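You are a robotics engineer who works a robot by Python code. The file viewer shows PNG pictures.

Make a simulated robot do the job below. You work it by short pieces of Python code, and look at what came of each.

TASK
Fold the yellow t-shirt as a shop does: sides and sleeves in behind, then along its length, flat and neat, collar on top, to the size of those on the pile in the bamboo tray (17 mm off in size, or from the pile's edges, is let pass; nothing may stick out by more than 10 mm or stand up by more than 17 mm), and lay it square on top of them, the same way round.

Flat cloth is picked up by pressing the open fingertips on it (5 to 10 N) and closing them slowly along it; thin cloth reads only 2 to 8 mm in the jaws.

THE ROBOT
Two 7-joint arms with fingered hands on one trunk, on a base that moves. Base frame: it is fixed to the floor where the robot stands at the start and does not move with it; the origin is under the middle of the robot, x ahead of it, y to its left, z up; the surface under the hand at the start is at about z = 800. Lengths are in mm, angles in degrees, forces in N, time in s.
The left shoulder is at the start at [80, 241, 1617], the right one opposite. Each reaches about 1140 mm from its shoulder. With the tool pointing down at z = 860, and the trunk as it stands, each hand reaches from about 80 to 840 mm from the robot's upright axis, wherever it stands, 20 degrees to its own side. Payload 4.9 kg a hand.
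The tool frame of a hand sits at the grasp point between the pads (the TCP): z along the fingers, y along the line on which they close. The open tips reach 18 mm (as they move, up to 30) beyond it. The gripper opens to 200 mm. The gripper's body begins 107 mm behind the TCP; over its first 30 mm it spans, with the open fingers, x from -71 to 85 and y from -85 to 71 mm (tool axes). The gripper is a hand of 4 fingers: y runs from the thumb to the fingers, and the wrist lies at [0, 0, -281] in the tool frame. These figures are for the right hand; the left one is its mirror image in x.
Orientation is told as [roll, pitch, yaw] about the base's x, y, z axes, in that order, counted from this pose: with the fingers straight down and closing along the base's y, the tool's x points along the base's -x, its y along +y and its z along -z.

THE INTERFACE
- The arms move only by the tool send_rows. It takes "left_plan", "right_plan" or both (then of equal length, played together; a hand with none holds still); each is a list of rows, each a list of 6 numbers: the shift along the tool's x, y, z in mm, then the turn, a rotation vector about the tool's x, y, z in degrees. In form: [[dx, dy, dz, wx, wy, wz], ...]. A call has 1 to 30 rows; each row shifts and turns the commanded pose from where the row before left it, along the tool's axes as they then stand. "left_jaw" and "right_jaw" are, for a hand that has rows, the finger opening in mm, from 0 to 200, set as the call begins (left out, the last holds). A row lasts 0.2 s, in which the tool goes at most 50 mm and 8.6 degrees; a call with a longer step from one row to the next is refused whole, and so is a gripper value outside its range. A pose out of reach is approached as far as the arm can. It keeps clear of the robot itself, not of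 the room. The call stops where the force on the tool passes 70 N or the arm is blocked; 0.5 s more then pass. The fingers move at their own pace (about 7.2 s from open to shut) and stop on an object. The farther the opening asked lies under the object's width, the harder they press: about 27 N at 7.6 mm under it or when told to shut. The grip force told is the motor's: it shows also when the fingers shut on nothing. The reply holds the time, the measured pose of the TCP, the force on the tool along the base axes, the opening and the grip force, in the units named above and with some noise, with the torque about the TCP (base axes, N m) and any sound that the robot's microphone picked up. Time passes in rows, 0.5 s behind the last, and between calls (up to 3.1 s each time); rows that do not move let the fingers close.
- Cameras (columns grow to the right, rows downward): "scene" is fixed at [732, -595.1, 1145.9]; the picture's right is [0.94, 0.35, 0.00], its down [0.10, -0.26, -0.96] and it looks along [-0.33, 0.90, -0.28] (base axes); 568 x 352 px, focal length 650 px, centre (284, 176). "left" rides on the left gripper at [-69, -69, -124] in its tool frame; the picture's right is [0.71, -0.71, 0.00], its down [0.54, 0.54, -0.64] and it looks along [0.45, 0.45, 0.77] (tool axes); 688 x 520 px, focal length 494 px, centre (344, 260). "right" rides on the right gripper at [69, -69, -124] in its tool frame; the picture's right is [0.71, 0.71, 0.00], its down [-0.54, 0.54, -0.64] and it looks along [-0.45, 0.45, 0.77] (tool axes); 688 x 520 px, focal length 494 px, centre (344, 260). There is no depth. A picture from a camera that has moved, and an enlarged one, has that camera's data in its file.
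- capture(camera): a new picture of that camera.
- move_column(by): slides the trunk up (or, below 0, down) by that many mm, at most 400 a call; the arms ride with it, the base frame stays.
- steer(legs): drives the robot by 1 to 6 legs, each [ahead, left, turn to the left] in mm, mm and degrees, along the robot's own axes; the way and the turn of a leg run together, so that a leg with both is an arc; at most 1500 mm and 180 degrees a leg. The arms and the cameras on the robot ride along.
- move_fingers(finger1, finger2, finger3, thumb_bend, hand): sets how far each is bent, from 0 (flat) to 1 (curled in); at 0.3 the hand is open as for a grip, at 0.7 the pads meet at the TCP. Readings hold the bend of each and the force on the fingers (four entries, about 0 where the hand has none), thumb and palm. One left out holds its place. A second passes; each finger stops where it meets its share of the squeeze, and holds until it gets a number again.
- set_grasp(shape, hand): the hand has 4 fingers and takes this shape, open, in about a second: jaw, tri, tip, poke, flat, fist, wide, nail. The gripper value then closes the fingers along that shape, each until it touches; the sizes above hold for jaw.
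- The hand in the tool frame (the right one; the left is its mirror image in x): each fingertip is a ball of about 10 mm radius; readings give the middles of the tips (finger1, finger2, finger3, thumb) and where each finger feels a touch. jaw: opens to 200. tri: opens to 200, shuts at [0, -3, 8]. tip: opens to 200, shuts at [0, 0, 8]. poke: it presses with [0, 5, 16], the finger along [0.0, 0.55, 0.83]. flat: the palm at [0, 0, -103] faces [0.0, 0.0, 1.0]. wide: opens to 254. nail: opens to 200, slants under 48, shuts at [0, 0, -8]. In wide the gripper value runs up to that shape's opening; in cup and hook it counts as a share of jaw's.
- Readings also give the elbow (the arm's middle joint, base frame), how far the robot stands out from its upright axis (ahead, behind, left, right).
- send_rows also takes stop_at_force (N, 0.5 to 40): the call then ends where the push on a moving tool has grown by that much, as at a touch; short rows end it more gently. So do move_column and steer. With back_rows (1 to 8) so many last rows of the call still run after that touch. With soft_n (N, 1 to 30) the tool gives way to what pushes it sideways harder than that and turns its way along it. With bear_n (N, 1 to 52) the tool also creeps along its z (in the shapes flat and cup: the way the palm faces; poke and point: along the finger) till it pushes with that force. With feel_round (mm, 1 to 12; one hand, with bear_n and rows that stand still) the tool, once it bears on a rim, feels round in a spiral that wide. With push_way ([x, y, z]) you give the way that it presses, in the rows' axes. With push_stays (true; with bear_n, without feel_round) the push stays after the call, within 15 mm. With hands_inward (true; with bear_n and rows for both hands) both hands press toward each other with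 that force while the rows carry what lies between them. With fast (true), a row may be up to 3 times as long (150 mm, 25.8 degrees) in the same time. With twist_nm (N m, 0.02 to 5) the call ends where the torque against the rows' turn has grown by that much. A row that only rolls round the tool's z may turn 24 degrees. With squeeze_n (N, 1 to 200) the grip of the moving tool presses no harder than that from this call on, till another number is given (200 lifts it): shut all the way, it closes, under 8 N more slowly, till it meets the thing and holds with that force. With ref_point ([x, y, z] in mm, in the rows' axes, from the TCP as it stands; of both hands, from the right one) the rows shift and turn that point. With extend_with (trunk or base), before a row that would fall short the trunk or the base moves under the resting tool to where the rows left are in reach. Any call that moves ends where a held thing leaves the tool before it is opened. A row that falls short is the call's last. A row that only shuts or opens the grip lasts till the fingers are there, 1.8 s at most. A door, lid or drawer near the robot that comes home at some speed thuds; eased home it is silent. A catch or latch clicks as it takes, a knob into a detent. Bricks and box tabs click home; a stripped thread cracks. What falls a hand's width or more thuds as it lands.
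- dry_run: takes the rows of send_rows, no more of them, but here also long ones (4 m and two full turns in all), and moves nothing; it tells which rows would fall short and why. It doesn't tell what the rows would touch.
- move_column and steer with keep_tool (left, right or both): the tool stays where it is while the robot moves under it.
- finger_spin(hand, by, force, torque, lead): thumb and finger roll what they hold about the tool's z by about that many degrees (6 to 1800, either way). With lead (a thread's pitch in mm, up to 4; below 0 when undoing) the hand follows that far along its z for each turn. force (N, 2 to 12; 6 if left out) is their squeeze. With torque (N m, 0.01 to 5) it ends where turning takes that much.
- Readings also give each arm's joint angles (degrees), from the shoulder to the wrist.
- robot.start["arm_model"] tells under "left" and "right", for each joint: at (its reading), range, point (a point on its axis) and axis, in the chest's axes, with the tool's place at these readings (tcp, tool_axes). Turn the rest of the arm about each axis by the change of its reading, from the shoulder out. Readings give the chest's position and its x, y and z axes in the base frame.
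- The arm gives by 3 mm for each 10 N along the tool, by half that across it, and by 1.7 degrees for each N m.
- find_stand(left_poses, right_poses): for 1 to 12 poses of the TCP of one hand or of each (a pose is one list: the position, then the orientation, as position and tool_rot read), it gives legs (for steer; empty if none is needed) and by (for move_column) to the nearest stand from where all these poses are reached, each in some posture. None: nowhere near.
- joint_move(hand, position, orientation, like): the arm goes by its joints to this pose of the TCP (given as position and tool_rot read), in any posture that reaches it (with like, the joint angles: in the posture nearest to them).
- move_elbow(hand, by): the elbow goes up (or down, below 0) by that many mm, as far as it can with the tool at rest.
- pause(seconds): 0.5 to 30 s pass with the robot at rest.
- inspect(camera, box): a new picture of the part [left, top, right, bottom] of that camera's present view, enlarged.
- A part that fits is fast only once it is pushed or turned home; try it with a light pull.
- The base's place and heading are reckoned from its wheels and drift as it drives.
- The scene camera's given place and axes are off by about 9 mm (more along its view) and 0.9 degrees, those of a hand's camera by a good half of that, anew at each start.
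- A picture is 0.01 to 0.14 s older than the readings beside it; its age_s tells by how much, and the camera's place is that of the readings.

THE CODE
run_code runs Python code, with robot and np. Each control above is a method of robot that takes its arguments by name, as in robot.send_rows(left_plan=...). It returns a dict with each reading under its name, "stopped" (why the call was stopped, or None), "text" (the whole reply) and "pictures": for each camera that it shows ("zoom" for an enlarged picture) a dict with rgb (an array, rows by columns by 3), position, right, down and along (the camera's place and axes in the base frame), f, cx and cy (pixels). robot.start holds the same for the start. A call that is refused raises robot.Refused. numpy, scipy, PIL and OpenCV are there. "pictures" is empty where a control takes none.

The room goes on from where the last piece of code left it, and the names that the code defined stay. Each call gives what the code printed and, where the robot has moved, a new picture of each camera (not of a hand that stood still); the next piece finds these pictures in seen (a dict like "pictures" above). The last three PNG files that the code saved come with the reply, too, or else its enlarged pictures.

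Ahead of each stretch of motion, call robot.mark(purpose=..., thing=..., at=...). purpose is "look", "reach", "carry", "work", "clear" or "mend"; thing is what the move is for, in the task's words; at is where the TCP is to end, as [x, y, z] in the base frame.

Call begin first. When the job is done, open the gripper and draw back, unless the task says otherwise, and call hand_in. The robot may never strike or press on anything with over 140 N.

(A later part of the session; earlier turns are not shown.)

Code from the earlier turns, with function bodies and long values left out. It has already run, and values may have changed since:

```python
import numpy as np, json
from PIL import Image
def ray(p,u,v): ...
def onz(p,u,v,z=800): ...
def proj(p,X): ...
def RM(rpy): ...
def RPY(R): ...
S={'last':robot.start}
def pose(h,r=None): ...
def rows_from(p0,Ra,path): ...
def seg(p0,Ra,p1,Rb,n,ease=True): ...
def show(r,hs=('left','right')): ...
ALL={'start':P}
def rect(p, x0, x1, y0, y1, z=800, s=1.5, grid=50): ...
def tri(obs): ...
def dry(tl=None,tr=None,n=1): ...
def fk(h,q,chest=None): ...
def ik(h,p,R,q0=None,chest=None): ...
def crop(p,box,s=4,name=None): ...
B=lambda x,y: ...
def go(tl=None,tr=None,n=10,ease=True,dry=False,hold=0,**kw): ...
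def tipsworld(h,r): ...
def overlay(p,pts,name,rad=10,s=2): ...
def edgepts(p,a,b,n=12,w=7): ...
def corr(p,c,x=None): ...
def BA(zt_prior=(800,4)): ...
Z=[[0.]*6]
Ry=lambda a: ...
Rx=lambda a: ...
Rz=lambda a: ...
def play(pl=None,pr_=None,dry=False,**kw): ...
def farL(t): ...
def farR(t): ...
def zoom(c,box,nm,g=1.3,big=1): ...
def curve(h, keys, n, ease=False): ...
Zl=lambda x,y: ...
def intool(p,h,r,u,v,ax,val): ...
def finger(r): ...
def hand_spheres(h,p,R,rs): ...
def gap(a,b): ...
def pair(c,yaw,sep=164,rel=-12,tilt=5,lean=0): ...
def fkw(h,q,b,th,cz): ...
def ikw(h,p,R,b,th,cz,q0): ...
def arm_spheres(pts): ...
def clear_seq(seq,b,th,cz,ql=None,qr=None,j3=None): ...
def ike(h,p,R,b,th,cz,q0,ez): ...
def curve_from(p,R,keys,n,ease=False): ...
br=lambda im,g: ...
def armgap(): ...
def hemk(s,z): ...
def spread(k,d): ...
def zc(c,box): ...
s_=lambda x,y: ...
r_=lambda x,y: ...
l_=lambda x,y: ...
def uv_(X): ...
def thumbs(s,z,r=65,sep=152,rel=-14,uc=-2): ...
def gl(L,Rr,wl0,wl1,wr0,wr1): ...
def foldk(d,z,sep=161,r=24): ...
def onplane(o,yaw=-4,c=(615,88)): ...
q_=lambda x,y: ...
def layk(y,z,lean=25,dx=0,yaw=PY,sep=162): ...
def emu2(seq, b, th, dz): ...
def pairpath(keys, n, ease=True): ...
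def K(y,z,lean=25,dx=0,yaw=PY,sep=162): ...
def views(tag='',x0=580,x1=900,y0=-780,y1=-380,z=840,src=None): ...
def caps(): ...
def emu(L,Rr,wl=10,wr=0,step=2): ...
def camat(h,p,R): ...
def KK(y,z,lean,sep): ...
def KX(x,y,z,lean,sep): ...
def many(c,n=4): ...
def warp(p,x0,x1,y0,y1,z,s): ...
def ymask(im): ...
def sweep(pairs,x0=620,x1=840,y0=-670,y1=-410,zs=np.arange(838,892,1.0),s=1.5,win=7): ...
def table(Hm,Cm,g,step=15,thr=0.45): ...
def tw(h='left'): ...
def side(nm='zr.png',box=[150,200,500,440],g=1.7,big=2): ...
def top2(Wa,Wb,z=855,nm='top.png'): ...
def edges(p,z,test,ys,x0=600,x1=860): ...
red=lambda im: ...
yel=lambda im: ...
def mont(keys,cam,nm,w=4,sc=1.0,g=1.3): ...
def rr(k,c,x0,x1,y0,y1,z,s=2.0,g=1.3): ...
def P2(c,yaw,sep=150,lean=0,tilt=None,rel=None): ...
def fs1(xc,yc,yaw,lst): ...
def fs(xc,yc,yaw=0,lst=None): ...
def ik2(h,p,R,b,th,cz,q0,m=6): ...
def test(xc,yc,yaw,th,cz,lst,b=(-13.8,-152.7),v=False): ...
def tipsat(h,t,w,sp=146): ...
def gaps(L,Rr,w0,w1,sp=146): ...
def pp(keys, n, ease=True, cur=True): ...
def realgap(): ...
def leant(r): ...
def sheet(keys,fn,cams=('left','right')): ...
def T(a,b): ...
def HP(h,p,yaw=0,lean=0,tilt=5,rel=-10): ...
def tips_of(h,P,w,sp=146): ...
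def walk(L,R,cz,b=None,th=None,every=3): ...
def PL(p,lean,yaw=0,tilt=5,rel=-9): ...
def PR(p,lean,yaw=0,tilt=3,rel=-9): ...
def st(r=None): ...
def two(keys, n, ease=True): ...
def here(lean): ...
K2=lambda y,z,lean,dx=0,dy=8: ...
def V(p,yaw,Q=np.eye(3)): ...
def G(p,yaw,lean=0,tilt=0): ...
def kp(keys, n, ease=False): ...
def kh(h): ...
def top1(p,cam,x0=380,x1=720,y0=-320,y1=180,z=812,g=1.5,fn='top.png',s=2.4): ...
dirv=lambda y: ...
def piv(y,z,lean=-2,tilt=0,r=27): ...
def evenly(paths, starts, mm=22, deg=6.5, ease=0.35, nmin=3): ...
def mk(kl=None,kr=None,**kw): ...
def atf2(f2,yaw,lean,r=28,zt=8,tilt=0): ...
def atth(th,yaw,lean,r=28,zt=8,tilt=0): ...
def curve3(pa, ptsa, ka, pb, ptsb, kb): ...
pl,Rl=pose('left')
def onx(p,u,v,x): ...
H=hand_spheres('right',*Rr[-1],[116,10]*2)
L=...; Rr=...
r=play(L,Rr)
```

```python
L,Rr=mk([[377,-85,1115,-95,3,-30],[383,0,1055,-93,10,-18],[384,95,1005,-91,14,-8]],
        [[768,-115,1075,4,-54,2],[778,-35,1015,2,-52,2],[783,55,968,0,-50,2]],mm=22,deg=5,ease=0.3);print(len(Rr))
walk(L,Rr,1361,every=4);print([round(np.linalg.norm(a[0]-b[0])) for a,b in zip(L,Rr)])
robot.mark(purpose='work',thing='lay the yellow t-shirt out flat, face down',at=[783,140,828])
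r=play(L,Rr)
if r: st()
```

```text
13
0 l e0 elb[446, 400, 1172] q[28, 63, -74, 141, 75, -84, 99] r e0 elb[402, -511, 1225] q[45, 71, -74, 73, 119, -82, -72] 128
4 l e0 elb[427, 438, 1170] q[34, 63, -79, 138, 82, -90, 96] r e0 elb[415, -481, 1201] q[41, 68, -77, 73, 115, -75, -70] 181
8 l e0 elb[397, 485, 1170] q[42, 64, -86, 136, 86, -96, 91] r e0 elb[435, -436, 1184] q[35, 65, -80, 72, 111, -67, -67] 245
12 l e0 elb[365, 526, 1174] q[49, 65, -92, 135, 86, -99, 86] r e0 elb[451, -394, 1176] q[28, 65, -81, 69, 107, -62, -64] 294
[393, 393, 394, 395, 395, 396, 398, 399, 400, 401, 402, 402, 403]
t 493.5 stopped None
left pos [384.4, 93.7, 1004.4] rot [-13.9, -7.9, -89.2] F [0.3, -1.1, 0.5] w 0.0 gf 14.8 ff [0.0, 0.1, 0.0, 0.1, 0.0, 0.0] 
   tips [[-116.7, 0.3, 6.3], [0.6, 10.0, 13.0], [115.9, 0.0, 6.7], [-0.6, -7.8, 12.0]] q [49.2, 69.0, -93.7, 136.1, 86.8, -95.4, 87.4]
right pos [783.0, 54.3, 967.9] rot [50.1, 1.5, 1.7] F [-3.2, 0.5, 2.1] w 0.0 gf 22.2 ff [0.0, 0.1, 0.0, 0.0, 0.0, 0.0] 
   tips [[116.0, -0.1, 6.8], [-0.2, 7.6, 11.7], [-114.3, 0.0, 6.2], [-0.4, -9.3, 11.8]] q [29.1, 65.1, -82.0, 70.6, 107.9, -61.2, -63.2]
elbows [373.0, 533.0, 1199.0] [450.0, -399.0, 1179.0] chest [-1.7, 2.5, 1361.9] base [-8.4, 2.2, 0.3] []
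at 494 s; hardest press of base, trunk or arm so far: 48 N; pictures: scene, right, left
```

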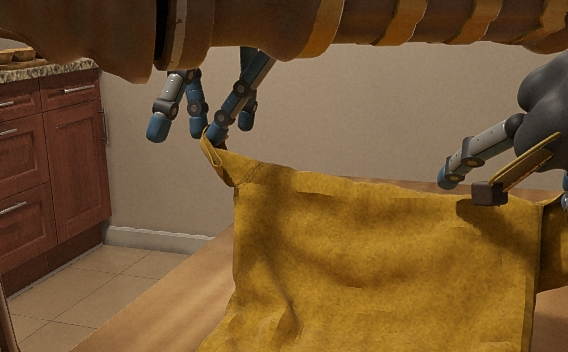

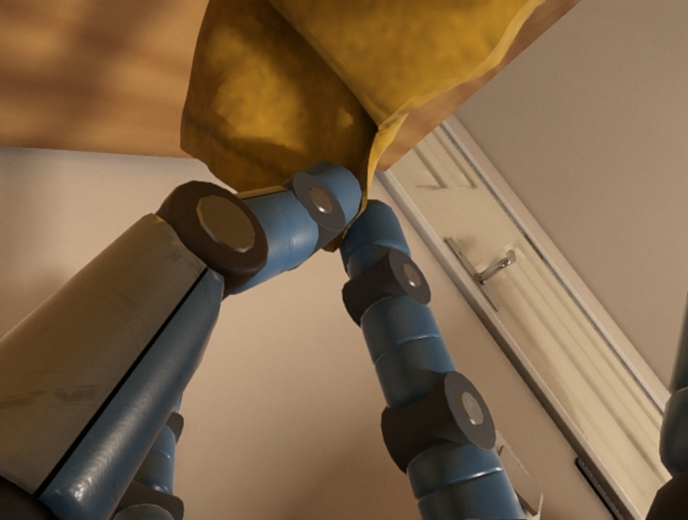

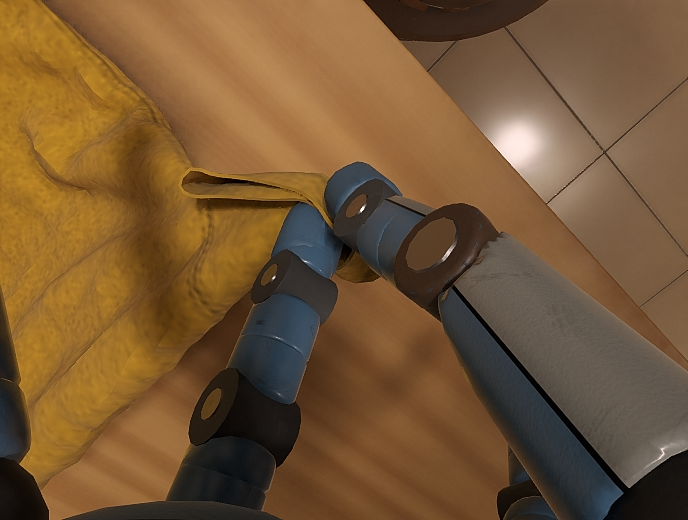

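```python
s13=corr(seen['scene'],'scene')
def ony(p,u,v,y):
    o,d=ray(p,u,v);return o+d*(y-o[1])/d[1]
print([ony(s13,*p).round().tolist() for p in [(300,172,80),(390,188,70),(460,197,62),(540,203,56)]])
L,Rr=mk([[383,150,995,-90,14,-6],[383,190,982,-90,14,-4]],[[784,105,962,0,-50,2],[785,145,952,0,-50,2]],mm=16,ease=0.3)
r=play(L,Rr)
if r:
    st();s13=corr(robot.capture(camera='scene')['pictures']['scene'],'scene')
```

```text
[[501.0, 80.0, 956.0], [606.0, 70.0, 949.0], [680.0, 62.0, 949.0], [756.0, 56.0, 951.0]]
t 495.9 stopped None
left pos [382.5, 191.2, 981.1] rot [-14.1, -4.0, -88.8] F [0.0, -1.6, 0.1] w 0.0 gf 15.0 ff [0.0, 0.1, 0.0, 0.1, 0.1, 0.0] 
   tips [[-116.7, 0.3, 6.3], [0.6, 10.0, 13.0], [115.9, 0.0, 6.7], [-0.6, -7.8, 12.0]] q [62.2, 70.7, -98.8, 137.5, 85.0, -97.6, 77.9]
right pos [785.4, 145.8, 951.4] rot [49.7, 1.1, 1.5] F [-2.7, -0.2, 0.9] w 0.0 gf 22.2 ff [0.0, 0.1, 0.1, 0.1, 0.0, 0.0] 
   tips [[116.0, -0.1, 6.8], [-0.2, 7.6, 11.7], [-114.3, 0.0, 6.2], [-0.4, -9.3, 11.8]] q [19.4, 64.9, -81.4, 65.1, 106.0, -56.5, -60.7]
elbows [301.0, 597.0, 1208.0] [471.0, -333.0, 1178.0] chest [-2.1, 3.7, 1362.0] base [-8.4, 2.2, 0.3] []
at 496 s; hardest press of base, trunk or arm so far: 48 N; pictures: scene, right, left
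```

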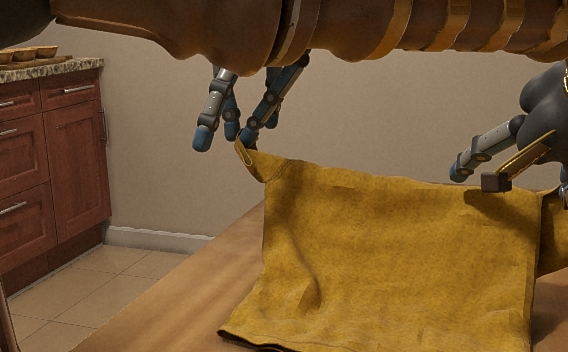

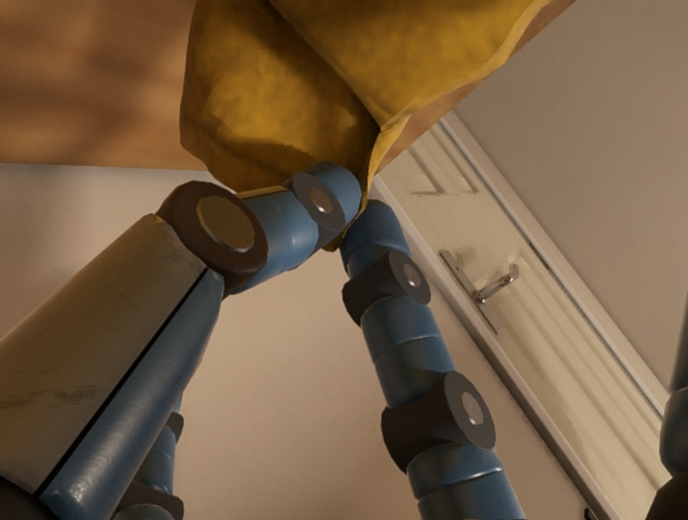

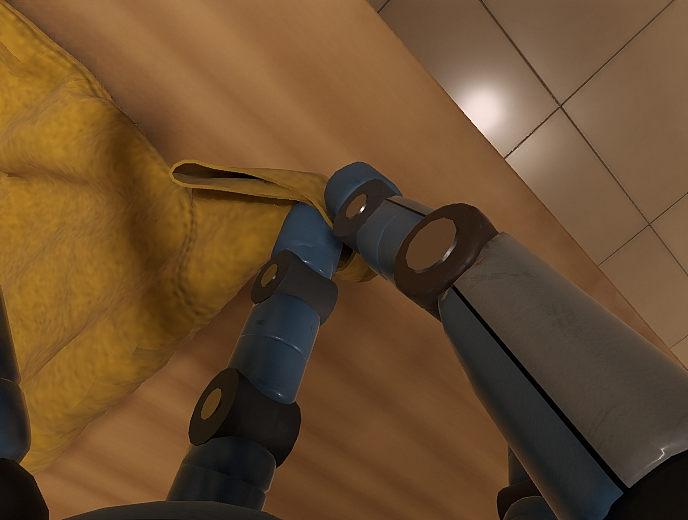

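```python
L,Rr=mk([[382,182,992,-90,14,-4],[381,160,955,-90,12,-3],[380,122,895,-90,7,-1],[379,84,842,-90,0,0]],
        [[785,134,962,0,-50,2],[785,106,928,0,-48,2],[786,60,880,0,-44,2],[787,14,838,0,-38,1]],mm=15,ease=0.3)
walk(L,Rr,1361,every=4);print([round(np.linalg.norm(a[0]-b[0])) for a,b in zip(L,Rr)])
H=hand_spheres('right',*Rr[-1],[116,10]*2);print('min z',(H[:,2]-H[:,3]).min().round())
r=play(L,Rr)
if r: st();zoom('scene',[170,190,568,352],'a.png',1.5,big=2)
```

```text
0 l e0 elb[308, 594, 1212] q[61, 71, -98, 137, 87, -98, 78] r e0 elb[473, -332, 1180] q[19, 65, -81, 64, 107, -57, -61] 312
4 l e0 elb[327, 570, 1191] q[57, 69, -103, 136, 79, -96, 81] r e0 elb[463, -348, 1169] q[22, 64, -82, 63, 106, -58, -64] 318
8 l e0 elb[345, 537, 1162] q[52, 65, -109, 135, 67, -94, 86] r e0 elb[456, -359, 1161] q[24, 63, -85, 61, 104, -60, -67] 325
12 l e0 elb[357, 505, 1136] q[48, 62, -115, 133, 55, -93, 91] r e0 elb[451, -370, 1158] q[25, 63, -88, 61, 101, -60, -67] 339
13 l e0 elb[359, 498, 1130] q[47, 61, -116, 133, 52, -92, 92] r e0 elb[450, -372, 1158] q[26, 63, -88, 61, 101, -59, -66] 337
[407, 407, 408, 408, 409, 409, 410, 410, 411, 412, 412, 413, 413, 414]
min z 814.0
t 499.6 stopped None
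left pos [378.3, 82.5, 842.0] rot [0.0, -0.2, -90.1] F [1.1, -0.8, -0.4] w 0.0 gf 14.5 ff [0.0, 0.0, 0.0, 0.1, 0.0, 0.0] 
   tips [[-116.7, 0.3, 6.3], [0.6, 10.0, 13.0], [115.9, 0.0, 6.7], [-0.6, -7.8, 12.0]] q [46.5, 61.5, -116.6, 133.6, 51.6, -92.4, 92.6]
right pos [786.7, 12.5, 838.3] rot [38.1, 0.8, 0.6] F [-3.2, 1.8, 0.8] w 0.0 gf 22.4 ff [0.0, 0.0, 0.1, 0.1, 0.0, 0.1] 
   tips [[116.0, -0.1, 6.8], [-0.2, 7.6, 11.7], [-114.3, 0.0, 6.2], [-0.4, -9.3, 11.8]] q [26.9, 62.7, -88.4, 62.7, 99.8, -59.3, -65.2]
elbows [361.0, 498.0, 1132.0] [447.0, -380.0, 1158.0] chest [-2.0, 2.2, 1361.5] base [-8.4, 2.2, 0.3] []
at 500 s; hardest press of base, trunk or arm so far: 48 N; pictures: scene, right, left, a.png
```

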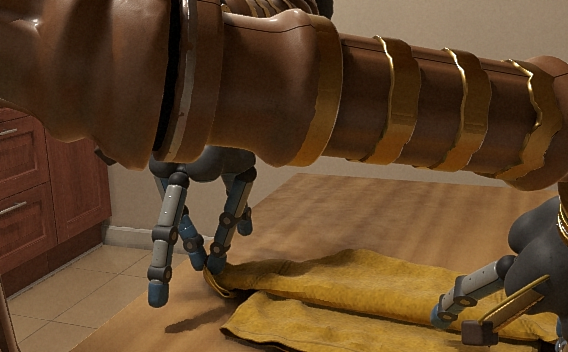

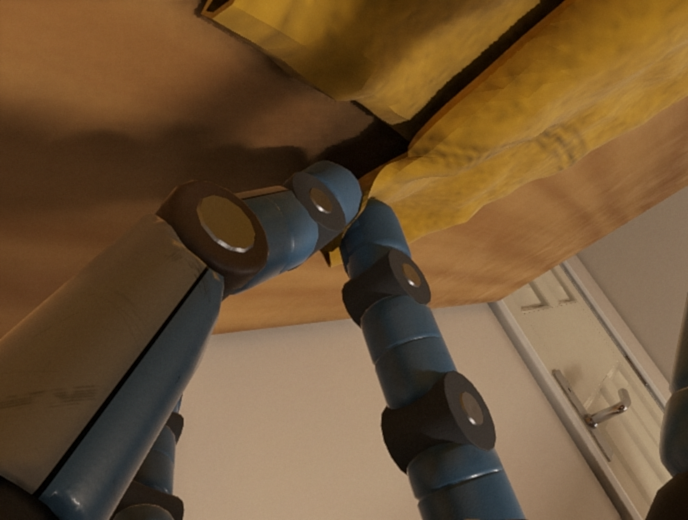

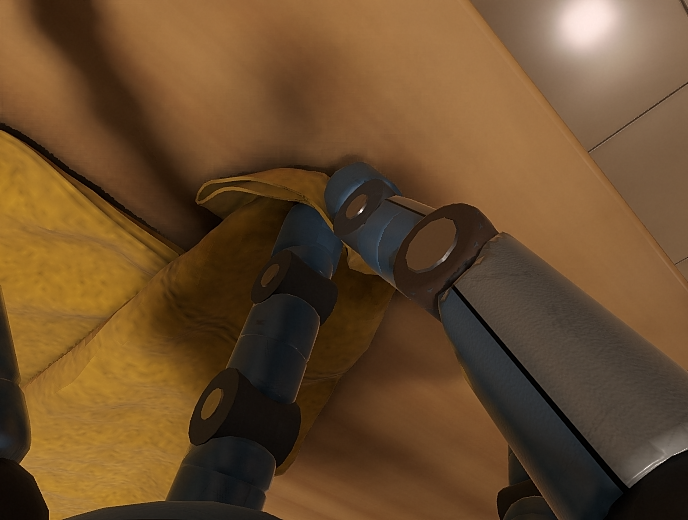

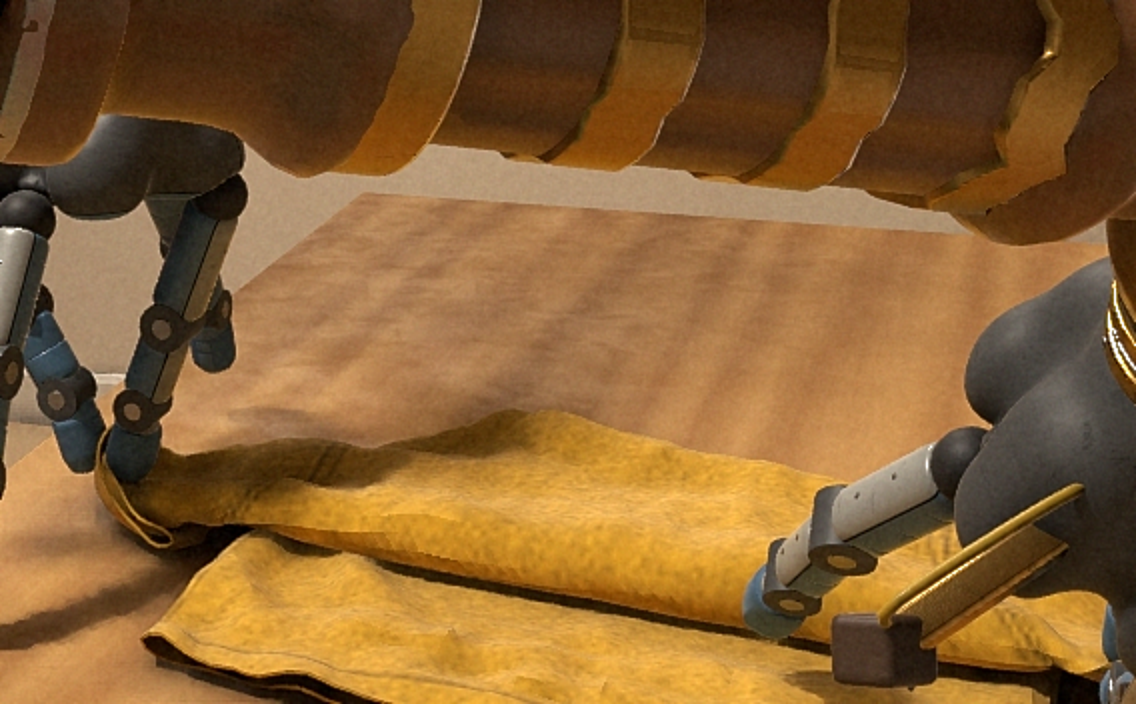

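```python
ALL['u14']=dict(seen)
r14=corr(seen['right'],'right');s14=corr(seen['scene'],'scene');l14=corr(seen['left'],'left')
print('far hem',[onz(r14,*p,804).round().tolist() for p in [(200,12),(280,62),(350,102),(405,122)]],'upper fold',[onz(r14,*p,815).round().tolist() for p in [(410,150),(470,90),(560,8)]])
print('near hem',[onz(s14,*p,804).round().tolist() for p in [(221,330),(260,343),(295,351)]],'upper fold',[onz(s14,*p,812).round().tolist() for p in [(258,290),(330,308),(420,322)]])
print('top edge',[onz(s14,*p,808).round().tolist() for p in [(230,265),(275,259),(305,262),(352,249),(372,250),(410,261),(455,271)]])
top1(seen['left'],'left',x0=340,x1=640,y0=-60,y1=260,z=808,g=1.5,s=3.0)
```

```text
far hem [[761.0, -50.0, 804.0], [762.0, -24.0, 804.0], [762.0, 9.0, 804.0], [759.0, 40.0, 804.0]] upper fold [[762.0, 38.0, 815.0], [734.0, 33.0, 815.0], [702.0, 32.0, 815.0]]
near hem [[447.0, -28.0, 804.0], [497.0, -40.0, 804.0], [537.0, -43.0, 804.0]] upper fold [[454.0, 60.0, 812.0], [548.0, 43.0, 812.0], [648.0, 42.0, 812.0]]
top edge [[387.0, 127.0, 808.0], [436.0, 164.0, 808.0], [478.0, 167.0, 808.0], [526.0, 231.0, 808.0], [553.0, 236.0, 808.0], [609.0, 214.0, 808.0], [669.0, 199.0, 808.0]]
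at 500 s; hardest press of base, trunk or arm so far: 48 N; pictures: top.png
```

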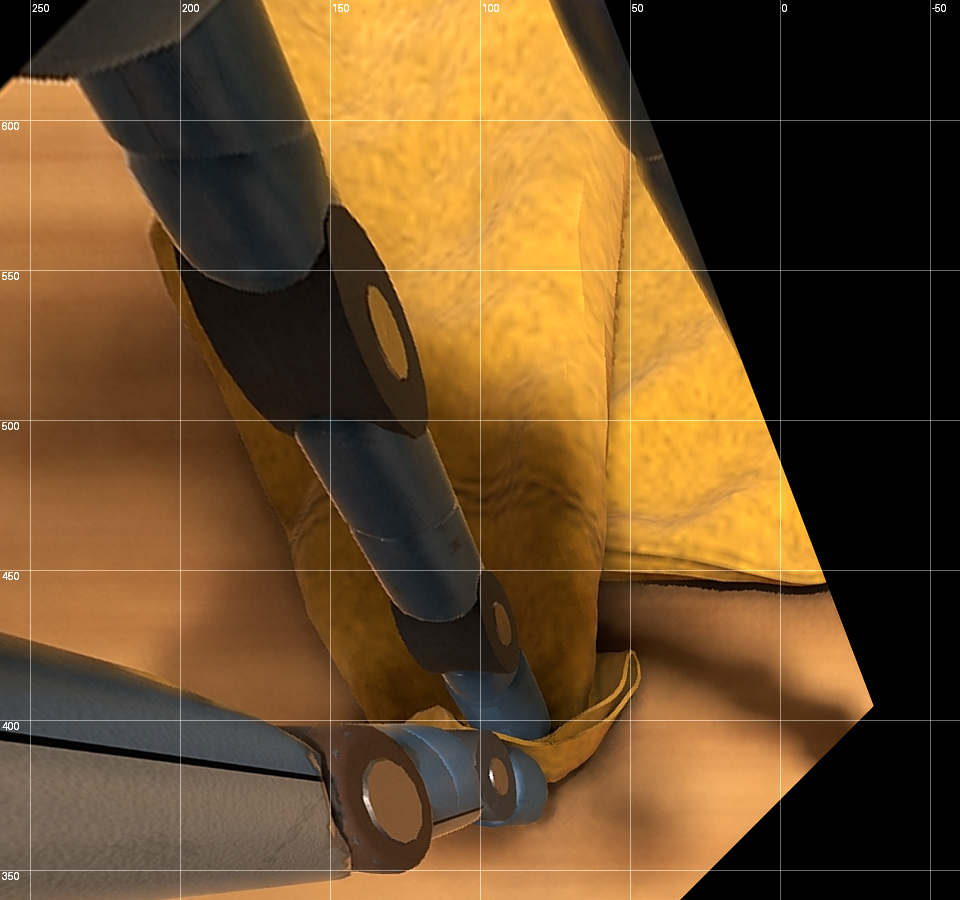

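```python
robot.mark(purpose='clear',thing='far sleeve of the yellow t-shirt',at=[770,0,880])
k=kh('right');P0=pose('right')
Rr=[P0]*2+kp([k,[784,2,836,0,-36,1],[778,-12,848,2,-30,1]],4)
r=play(None,Rr,right_jaw=24)
robot.mark(purpose='reach',thing='hem of the yellow t-shirt',at=[603,-20,822])
_,Rr=mk(None,[[745,-22,885,22,-16,0],[670,-25,895,58,-5,-2],[610,-21,865,84,0,-4],[603,-20,827,86,0,-4]],mm=14,deg=5);print(len(Rr))
pl,Rl=pose('left')
print([round(gap(hand_spheres('left',pl,Rl,[116,10]*2),hand_spheres('right',*y,[146,min(80,22+2.8*i)]*2))) for i,y in enumerate(Rr)],tips_of('right',Rr[-1],140).tolist())
r=play(None,Rr,right_jaw=140)
if r: st();print(tw('right'));zoom('scene',[170,190,568,352],'a.png',1.5,big=2)
```

```text
t 502.4 stopped None
left pos [378.4, 82.7, 842.2] rot [0.0, -0.3, -90.1] F [0.6, -0.9, -0.2] w 0.0 gf 15.2 ff [0.0, 0.0, 0.0, 0.1, 0.1, 0.0] 
   tips [[-116.7, 0.3, 6.3], [0.6, 10.0, 13.0], [115.9, 0.0, 6.7], [-0.6, -7.8, 12.0]] q [46.6, 61.5, -116.6, 133.5, 51.5, -92.3, 92.6]
right pos [777.7, -11.2, 847.8] rot [30.1, 1.2, 2.3] F [-1.0, 2.0, 0.3] w 24.8 gf 0.1 ff [0.1, 0.1, 0.1, 0.0, 0.0, 0.0] 
   tips [[146.0, 0.2, -13.4], [-0.3, 22.7, 7.8], [-145.7, -0.3, -12.7], [-0.3, -22.1, 8.0]] q [27.6, 67.5, -93.1, 66.6, 96.9, -61.8, -59.5]
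21
[202, 203, 205, 208, 212, 216, 215, 215, 212, 194, 177, 160, 145, 131, 120, 112, 108, 108, 104, 103, 102] [[592.8, -166.1, 828.8], [523.2, -13.9, 819.0], [613.1, 124.5, 849.2], [682.8, -25.0, 819.0]]
t 507.3 stopped None
left pos [378.6, 82.9, 842.6] rot [0.0, -0.3, -90.1] F [0.8, -1.1, -0.2] w 0.0 gf 14.9 ff [0.0, 0.0, 0.0, 0.0, 0.1, 0.0] 
   tips [[-116.7, 0.3, 6.3], [0.6, 10.0, 13.0], [115.9, 0.0, 6.7], [-0.6, -7.8, 12.0]] q [46.6, 61.5, -116.6, 133.5, 51.5, -92.2, 92.5]
right pos [602.6, -20.7, 825.8] rot [-0.1, -3.8, 86.0] F [-2.0, -2.2, 2.7] w 140.7 gf 0.0 ff [0.0, 0.1, 0.1, 0.0, 0.0, 0.0] 
   tips [[146.0, 0.2, -13.4], [0.0, 79.3, 9.6], [-145.7, -0.3, -12.7], [-0.3, -79.8, 7.9]] q [28.3, 78.0, -112.2, 100.4, 73.6, -67.1, -98.5]
elbows [360.0, 498.0, 1133.0] [474.0, -409.0, 1254.0] chest [-2.3, 2.6, 1362.5] base [-8.4, 2.2, 0.3] []
[[ 592.2 -166.9  829.5]
 [ 523.6  -14.5  816.1]
 [ 613.   123.5  848.1]
 [ 682.3  -25.5  818.1]]
at 507 s; hardest press of base, trunk or arm so far: 48 N; pictures: scene, right, a.png
```

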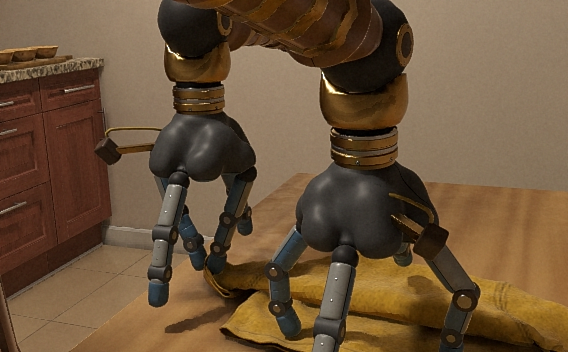

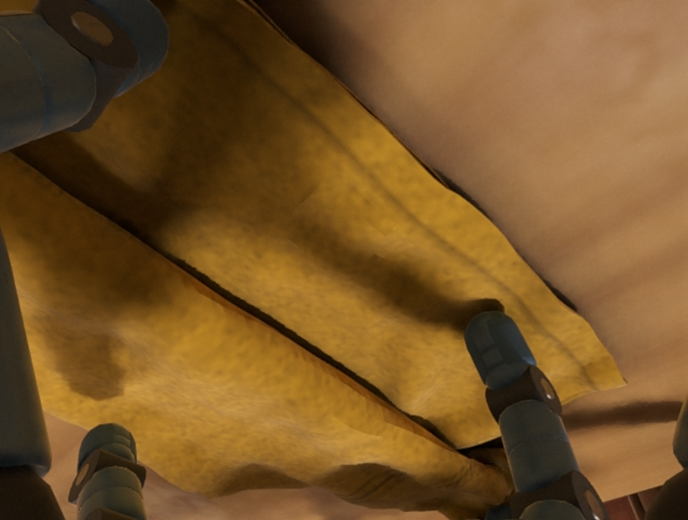

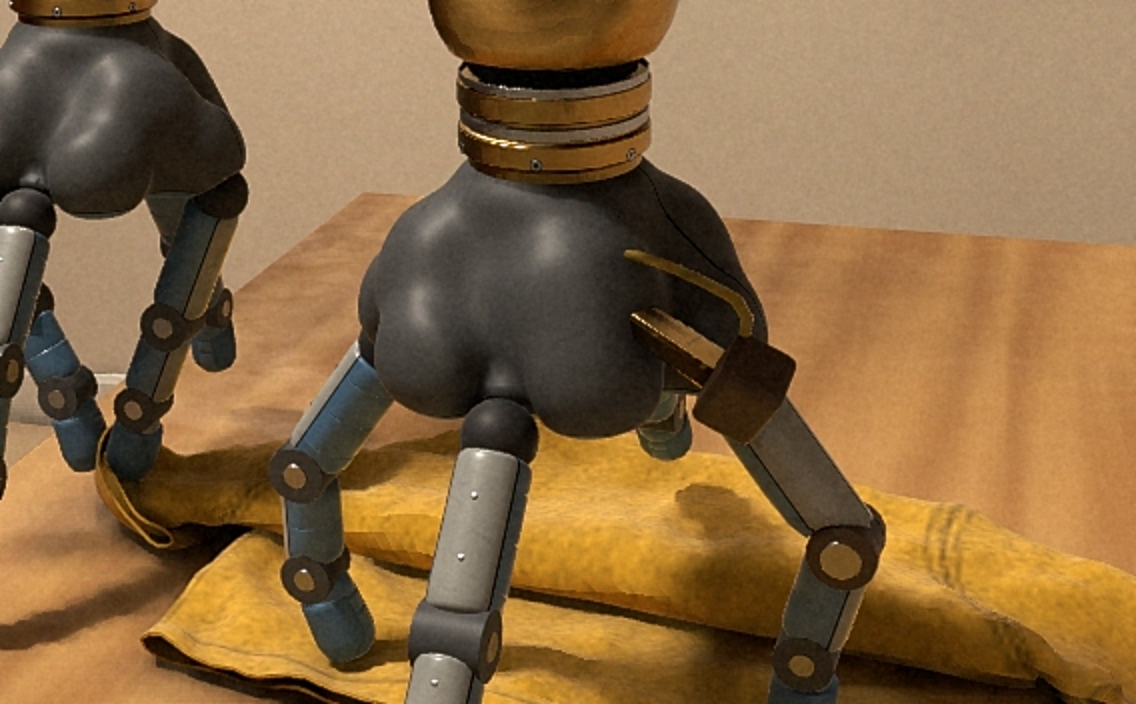

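```python
robot.mark(purpose='work',thing='draw the body of the yellow t-shirt out flat',at=[594,-195,820])
r=play(None,kp([kh('right'),[602.6,-21,820.5,86,0.6,-4]],2))
r=robot.send_rows(right_plan=Z*4,bear_n=7);show(r,('right',));print(tw('right'))
k=kh('right')
r=play(None,kp([k,[k[0]-8,k[1]-170,k[2],86,0.6,-4]],17,True),bear_n=7)
if r: st();print(tw('right'));zoom('scene',[170,190,568,352],'a.png',1.5,big=2)
```

```text
t 508.0 stopped None
left pos [378.5, 82.8, 842.6] rot [0.0, -0.3, -90.1] F [0.8, -1.1, -0.2] w 0.0 gf 15.3 ff [0.0, 0.1, 0.0, 0.1, 0.1, 0.0] 
   tips [[-116.7, 0.3, 6.3], [0.6, 10.0, 13.0], [115.9, 0.0, 6.7], [-0.6, -7.8, 12.0]] q [46.6, 61.5, -116.6, 133.5, 51.5, -92.2, 92.5]
right pos [602.6, -20.9, 821.8] rot [-0.5, -4.0, 86.0] F [-2.4, -1.0, 1.6] w 140.7 gf 0.0 ff [0.1, 0.0, 0.1, 0.0, 0.0, 0.0] 
   tips [[146.0, 0.2, -13.4], [0.0, 79.3, 9.6], [-145.7, -0.3, -12.7], [-0.3, -79.8, 7.9]] q [28.4, 77.7, -112.5, 100.4, 72.8, -66.6, -98.3]
t 509.1 stopped None
right pos [603.2, -20.6, 819.8] rot [-0.2, -4.1, 86.0] F [-2.7, 0.2, 5.8] w 140.1 gf 0.0 ff [0.0, 0.0, 0.0, 0.0, 0.1, 0.0] 
   tips [[146.0, 0.2, -13.4], [0.4, 80.4, 8.2], [-145.7, -0.3, -12.7], [-0.3, -79.8, 7.9]] q [28.3, 77.5, -112.4, 99.9, 73.1, -66.6, -98.8]
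[[ 592.7 -166.8  822.7]
 [ 523.   -14.8  811.3]
 [ 613.5  123.4  842.9]
 [ 682.9  -25.3  812.2]]
t 513.0 stopped None
left pos [378.5, 82.5, 842.7] rot [0.0, -0.3, -90.1] F [0.9, -1.3, -0.1] w 0.0 gf 14.8 ff [0.1, 0.1, 0.0, 0.1, 0.0, 0.1] 
   tips [[-116.7, 0.3, 6.3], [0.6, 10.0, 13.0], [115.9, 0.0, 6.7], [-0.6, -7.8, 12.0]] q [46.6, 61.5, -116.6, 133.4, 51.6, -92.2, 92.4]
right pos [594.9, -189.2, 819.7] rot [-0.2, -4.4, 86.1] F [-1.6, 4.2, 7.7] w 116.1 gf 0.1 ff [0.0, 0.0, 0.0, 0.0, 0.0, 0.1] 
   tips [[142.8, -0.9, -10.0], [-3.1, 67.2, 6.7], [-143.3, -0.5, -9.9], [-0.2, -68.2, 7.9]] q [48.0, 80.2, -116.7, 107.0, 73.0, -63.8, -111.5]
elbows [360.0, 498.0, 1133.0] [394.0, -537.0, 1268.0] chest [-3.3, 2.1, 1362.5] base [-8.4, 2.2, 0.3] []
[[ 586.  -332.1  818.7]
 [ 528.1 -181.   813. ]
 [ 605.   -47.4  840.6]
 [ 663.  -193.1  812.1]]
at 513 s; hardest press of base, trunk or arm so far: 48 N; pictures: scene, right, a.png
```

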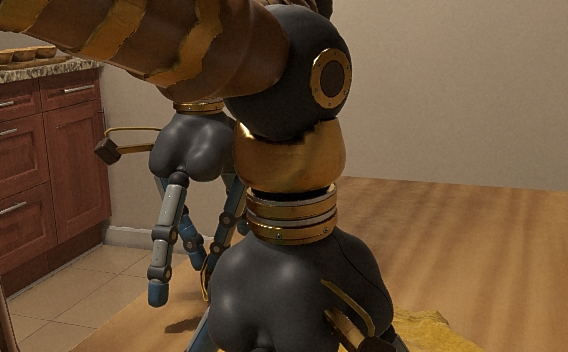

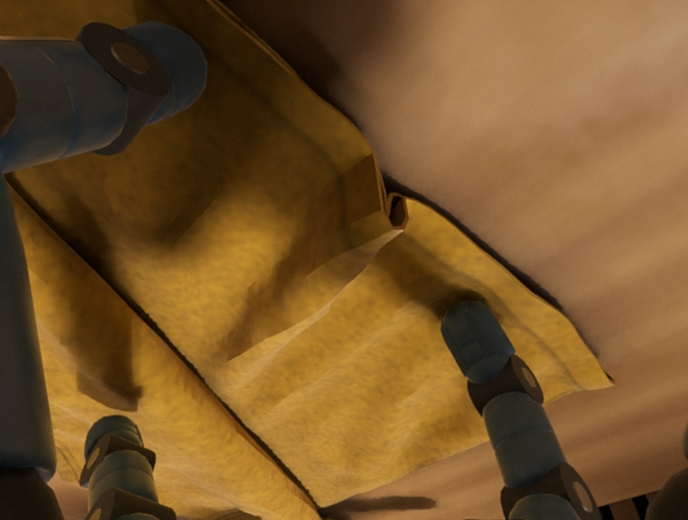

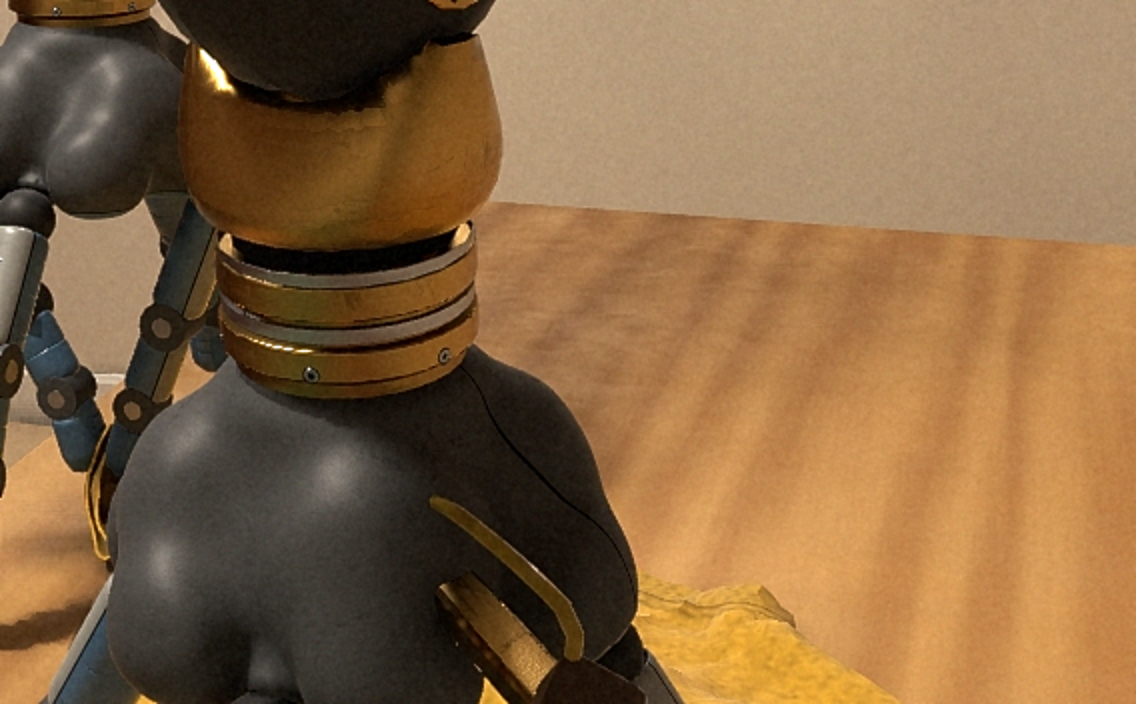

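```python
import linecache,inspect as _i
st()
P=caps()
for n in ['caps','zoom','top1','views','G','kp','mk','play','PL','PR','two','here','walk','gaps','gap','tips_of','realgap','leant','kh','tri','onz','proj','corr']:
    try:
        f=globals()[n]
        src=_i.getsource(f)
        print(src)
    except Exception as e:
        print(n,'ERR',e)
```

```text
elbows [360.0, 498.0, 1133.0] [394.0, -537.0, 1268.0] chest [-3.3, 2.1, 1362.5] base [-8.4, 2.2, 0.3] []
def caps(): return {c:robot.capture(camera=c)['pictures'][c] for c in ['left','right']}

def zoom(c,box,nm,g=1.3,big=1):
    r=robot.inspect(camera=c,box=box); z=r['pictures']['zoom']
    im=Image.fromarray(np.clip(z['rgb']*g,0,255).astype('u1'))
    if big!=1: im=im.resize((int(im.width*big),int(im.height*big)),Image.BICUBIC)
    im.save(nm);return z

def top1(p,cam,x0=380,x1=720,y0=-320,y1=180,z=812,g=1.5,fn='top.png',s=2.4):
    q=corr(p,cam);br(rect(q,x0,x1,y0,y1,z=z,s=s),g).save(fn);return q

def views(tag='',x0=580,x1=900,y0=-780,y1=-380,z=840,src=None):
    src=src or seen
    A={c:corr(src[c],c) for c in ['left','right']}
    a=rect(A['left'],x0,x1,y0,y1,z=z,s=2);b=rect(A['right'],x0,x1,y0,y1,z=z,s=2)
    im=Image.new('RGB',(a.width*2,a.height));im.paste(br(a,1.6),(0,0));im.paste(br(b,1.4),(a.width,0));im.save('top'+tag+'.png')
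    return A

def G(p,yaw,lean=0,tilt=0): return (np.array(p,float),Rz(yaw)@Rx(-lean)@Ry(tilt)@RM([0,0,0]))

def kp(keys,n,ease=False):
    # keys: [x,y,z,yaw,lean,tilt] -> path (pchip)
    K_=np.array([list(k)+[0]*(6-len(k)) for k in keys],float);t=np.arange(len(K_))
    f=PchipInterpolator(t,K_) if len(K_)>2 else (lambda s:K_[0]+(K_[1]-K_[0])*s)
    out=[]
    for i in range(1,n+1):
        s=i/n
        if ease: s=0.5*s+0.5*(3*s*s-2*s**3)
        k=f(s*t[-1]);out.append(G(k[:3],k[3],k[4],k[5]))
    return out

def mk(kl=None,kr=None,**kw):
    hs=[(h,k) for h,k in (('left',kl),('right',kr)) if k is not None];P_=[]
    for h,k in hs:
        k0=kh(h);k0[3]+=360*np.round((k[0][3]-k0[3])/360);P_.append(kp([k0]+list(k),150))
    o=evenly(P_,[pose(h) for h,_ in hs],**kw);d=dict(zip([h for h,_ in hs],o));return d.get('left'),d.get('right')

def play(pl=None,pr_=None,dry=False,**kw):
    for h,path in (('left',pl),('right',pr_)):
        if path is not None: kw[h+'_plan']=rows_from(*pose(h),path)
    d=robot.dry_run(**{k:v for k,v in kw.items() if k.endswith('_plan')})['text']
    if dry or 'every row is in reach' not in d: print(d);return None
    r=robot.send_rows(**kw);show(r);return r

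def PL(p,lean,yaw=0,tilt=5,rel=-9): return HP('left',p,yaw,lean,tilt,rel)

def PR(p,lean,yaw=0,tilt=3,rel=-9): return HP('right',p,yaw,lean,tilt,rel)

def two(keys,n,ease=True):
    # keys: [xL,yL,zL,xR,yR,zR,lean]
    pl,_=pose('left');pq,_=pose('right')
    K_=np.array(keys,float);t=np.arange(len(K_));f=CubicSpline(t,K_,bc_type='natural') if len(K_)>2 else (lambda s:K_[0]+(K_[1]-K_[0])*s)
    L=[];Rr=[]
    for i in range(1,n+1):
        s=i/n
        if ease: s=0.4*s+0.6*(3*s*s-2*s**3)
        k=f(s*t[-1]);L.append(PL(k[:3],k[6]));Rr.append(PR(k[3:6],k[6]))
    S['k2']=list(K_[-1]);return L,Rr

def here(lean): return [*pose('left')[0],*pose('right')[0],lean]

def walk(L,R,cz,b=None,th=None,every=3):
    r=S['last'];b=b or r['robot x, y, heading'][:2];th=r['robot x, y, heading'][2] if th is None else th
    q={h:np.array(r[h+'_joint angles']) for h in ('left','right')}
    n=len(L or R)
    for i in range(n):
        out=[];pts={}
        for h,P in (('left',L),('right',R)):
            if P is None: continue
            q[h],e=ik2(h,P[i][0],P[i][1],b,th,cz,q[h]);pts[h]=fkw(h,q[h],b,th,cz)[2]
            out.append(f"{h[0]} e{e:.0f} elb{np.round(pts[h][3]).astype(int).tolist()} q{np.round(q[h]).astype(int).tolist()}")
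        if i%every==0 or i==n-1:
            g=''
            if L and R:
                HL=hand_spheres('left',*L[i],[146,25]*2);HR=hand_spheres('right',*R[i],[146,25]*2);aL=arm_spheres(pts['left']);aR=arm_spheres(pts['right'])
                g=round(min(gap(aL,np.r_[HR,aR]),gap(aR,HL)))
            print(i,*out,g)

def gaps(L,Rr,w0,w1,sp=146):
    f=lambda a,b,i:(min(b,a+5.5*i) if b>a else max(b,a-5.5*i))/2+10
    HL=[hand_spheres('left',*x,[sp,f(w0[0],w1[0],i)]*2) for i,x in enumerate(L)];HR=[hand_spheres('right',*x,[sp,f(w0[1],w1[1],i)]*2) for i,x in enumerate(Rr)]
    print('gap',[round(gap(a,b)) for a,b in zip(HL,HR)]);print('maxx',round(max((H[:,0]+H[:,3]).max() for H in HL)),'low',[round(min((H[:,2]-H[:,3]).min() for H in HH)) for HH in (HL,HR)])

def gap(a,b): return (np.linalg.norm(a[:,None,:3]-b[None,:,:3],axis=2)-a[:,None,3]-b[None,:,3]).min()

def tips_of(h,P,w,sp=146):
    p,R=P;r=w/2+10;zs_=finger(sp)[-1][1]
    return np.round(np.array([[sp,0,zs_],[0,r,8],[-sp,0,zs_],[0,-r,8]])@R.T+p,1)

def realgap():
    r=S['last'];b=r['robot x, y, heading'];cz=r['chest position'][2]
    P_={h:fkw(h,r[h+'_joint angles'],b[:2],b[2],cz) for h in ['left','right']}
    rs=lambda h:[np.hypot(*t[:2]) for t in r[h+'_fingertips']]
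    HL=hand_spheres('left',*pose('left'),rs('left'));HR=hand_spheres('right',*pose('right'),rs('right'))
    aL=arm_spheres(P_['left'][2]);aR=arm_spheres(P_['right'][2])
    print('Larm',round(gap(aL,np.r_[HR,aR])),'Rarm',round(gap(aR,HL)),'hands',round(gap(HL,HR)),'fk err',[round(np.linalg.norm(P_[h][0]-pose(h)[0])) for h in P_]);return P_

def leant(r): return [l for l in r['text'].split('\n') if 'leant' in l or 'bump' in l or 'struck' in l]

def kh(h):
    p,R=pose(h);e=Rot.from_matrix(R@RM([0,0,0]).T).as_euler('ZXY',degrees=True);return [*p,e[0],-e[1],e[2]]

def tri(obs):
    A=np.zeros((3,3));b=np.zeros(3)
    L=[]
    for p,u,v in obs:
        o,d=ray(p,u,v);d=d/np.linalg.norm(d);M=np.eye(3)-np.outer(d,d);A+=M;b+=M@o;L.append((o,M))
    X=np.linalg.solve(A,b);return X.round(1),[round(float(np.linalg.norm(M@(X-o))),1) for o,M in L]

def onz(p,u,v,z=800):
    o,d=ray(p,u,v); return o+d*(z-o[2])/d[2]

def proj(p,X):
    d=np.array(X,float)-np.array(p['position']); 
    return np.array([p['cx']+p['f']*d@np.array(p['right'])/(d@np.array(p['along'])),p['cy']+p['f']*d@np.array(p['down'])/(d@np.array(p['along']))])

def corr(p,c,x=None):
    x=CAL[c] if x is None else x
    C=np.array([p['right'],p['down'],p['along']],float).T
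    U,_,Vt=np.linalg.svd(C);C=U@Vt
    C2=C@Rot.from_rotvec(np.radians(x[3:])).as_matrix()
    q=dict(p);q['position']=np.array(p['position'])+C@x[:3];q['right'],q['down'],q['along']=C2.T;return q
at 513 s; hardest press of base, trunk or arm so far: 48 N; pictures: none, as the robot has not moved
```

```python
sc=robot.capture(camera='scene')['pictures']['scene']
Image.fromarray(sc['rgb']).resize((1136,704),Image.BICUBIC).save('sc.png')
br(Image.fromarray(P['left']['rgb']),1.3).resize((1032,780),Image.BICUBIC).save('l.png')
br(Image.fromarray(P['right']['rgb']),1.3).resize((1032,780),Image.BICUBIC).save('r.png')
print(kh('left'),kh('right'))
print(S['last']['text'])
```

```text
[np.float64(378.5), np.float64(82.5), np.float64(842.7), np.float64(-90.1), np.float64(-0.0), np.float64(-0.30000000000000676)] [np.float64(594.9), np.float64(-189.2), np.float64(819.7), np.float64(86.08465613242127), np.float64(0.1994105480618555), np.float64(-4.400026701200117)]
t: 513.0
left_position: [378.5, 82.5, 842.7]
left_tool_rot: [0.0, -0.3, -90.1]
left_contact_force: [0.9, -1.3, -0.1]
left_ft_torque: [0.23, 0.16, -0.15]
left_grip_width: 0.0
left_gripper_force: 14.8
left_shape: tip
left_bend: [0.26, 0.66, 0.26, 0.7]
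left_finger forces: [0.1, 0.1, 0.0, 0.1, 0.0, 0.1]
left_fingertips: [[-116.7, 0.3, 6.3], [0.6, 10.0, 13.0], [115.9, 0.0, 6.7], [-0.6, -7.8, 12.0]]
left_joint angles: [46.6, 61.5, -116.6, 133.4, 51.6, -92.2, 92.4]
left_elbow: [360.0, 498.0, 1133.0]
right_position: [594.9, -189.2, 819.7]
right_tool_rot: [-0.2, -4.4, 86.1]
right_contact_force: [-1.6, 4.2, 7.7]
right_ft_torque: [-0.46, 0.1, -0.02]
right_grip_width: 116.1
right_gripper_force: 0.1
right_shape: tip
right_bend: [0.0, 0.47, 0.0, 0.47]
right_finger forces: [0.0, 0.0, 0.0, 0.0, 0.0, 0.1]
right_fingertips: [[142.8, -0.9, -10.0], [-3.1, 67.2, 6.7], [-143.3, -0.5, -9.9], [-0.2, -68.2, 7.9]]
right_joint angles: [48.0, 80.2, -116.7, 107.0, 73.0, -63.8, -111.5]
right_elbow: [394.0, -537.0, 1268.0]
right joints allow a turn about the tool's z of: [330.0, -60.0]
trunk travel left (down, up): [-380.0, 460.0]
robot x, y, heading: [-8.4, 2.2, 0.3]
stands out: [710.0, 300.0, 570.0, 630.0]
chest position: [-3.3, 2.1, 1362.5]
chest axes: [[1.0, 0.0045, -0.0037], [-0.0045, 1.0, 0.0001], [0.0037, -0.0001, 1.0]]
hardest press of base, trunk or arm so far: 48 N
at 513 s; hardest press of base, trunk or arm so far: 48 N; pictures: sc.png, l.png, r.png
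```

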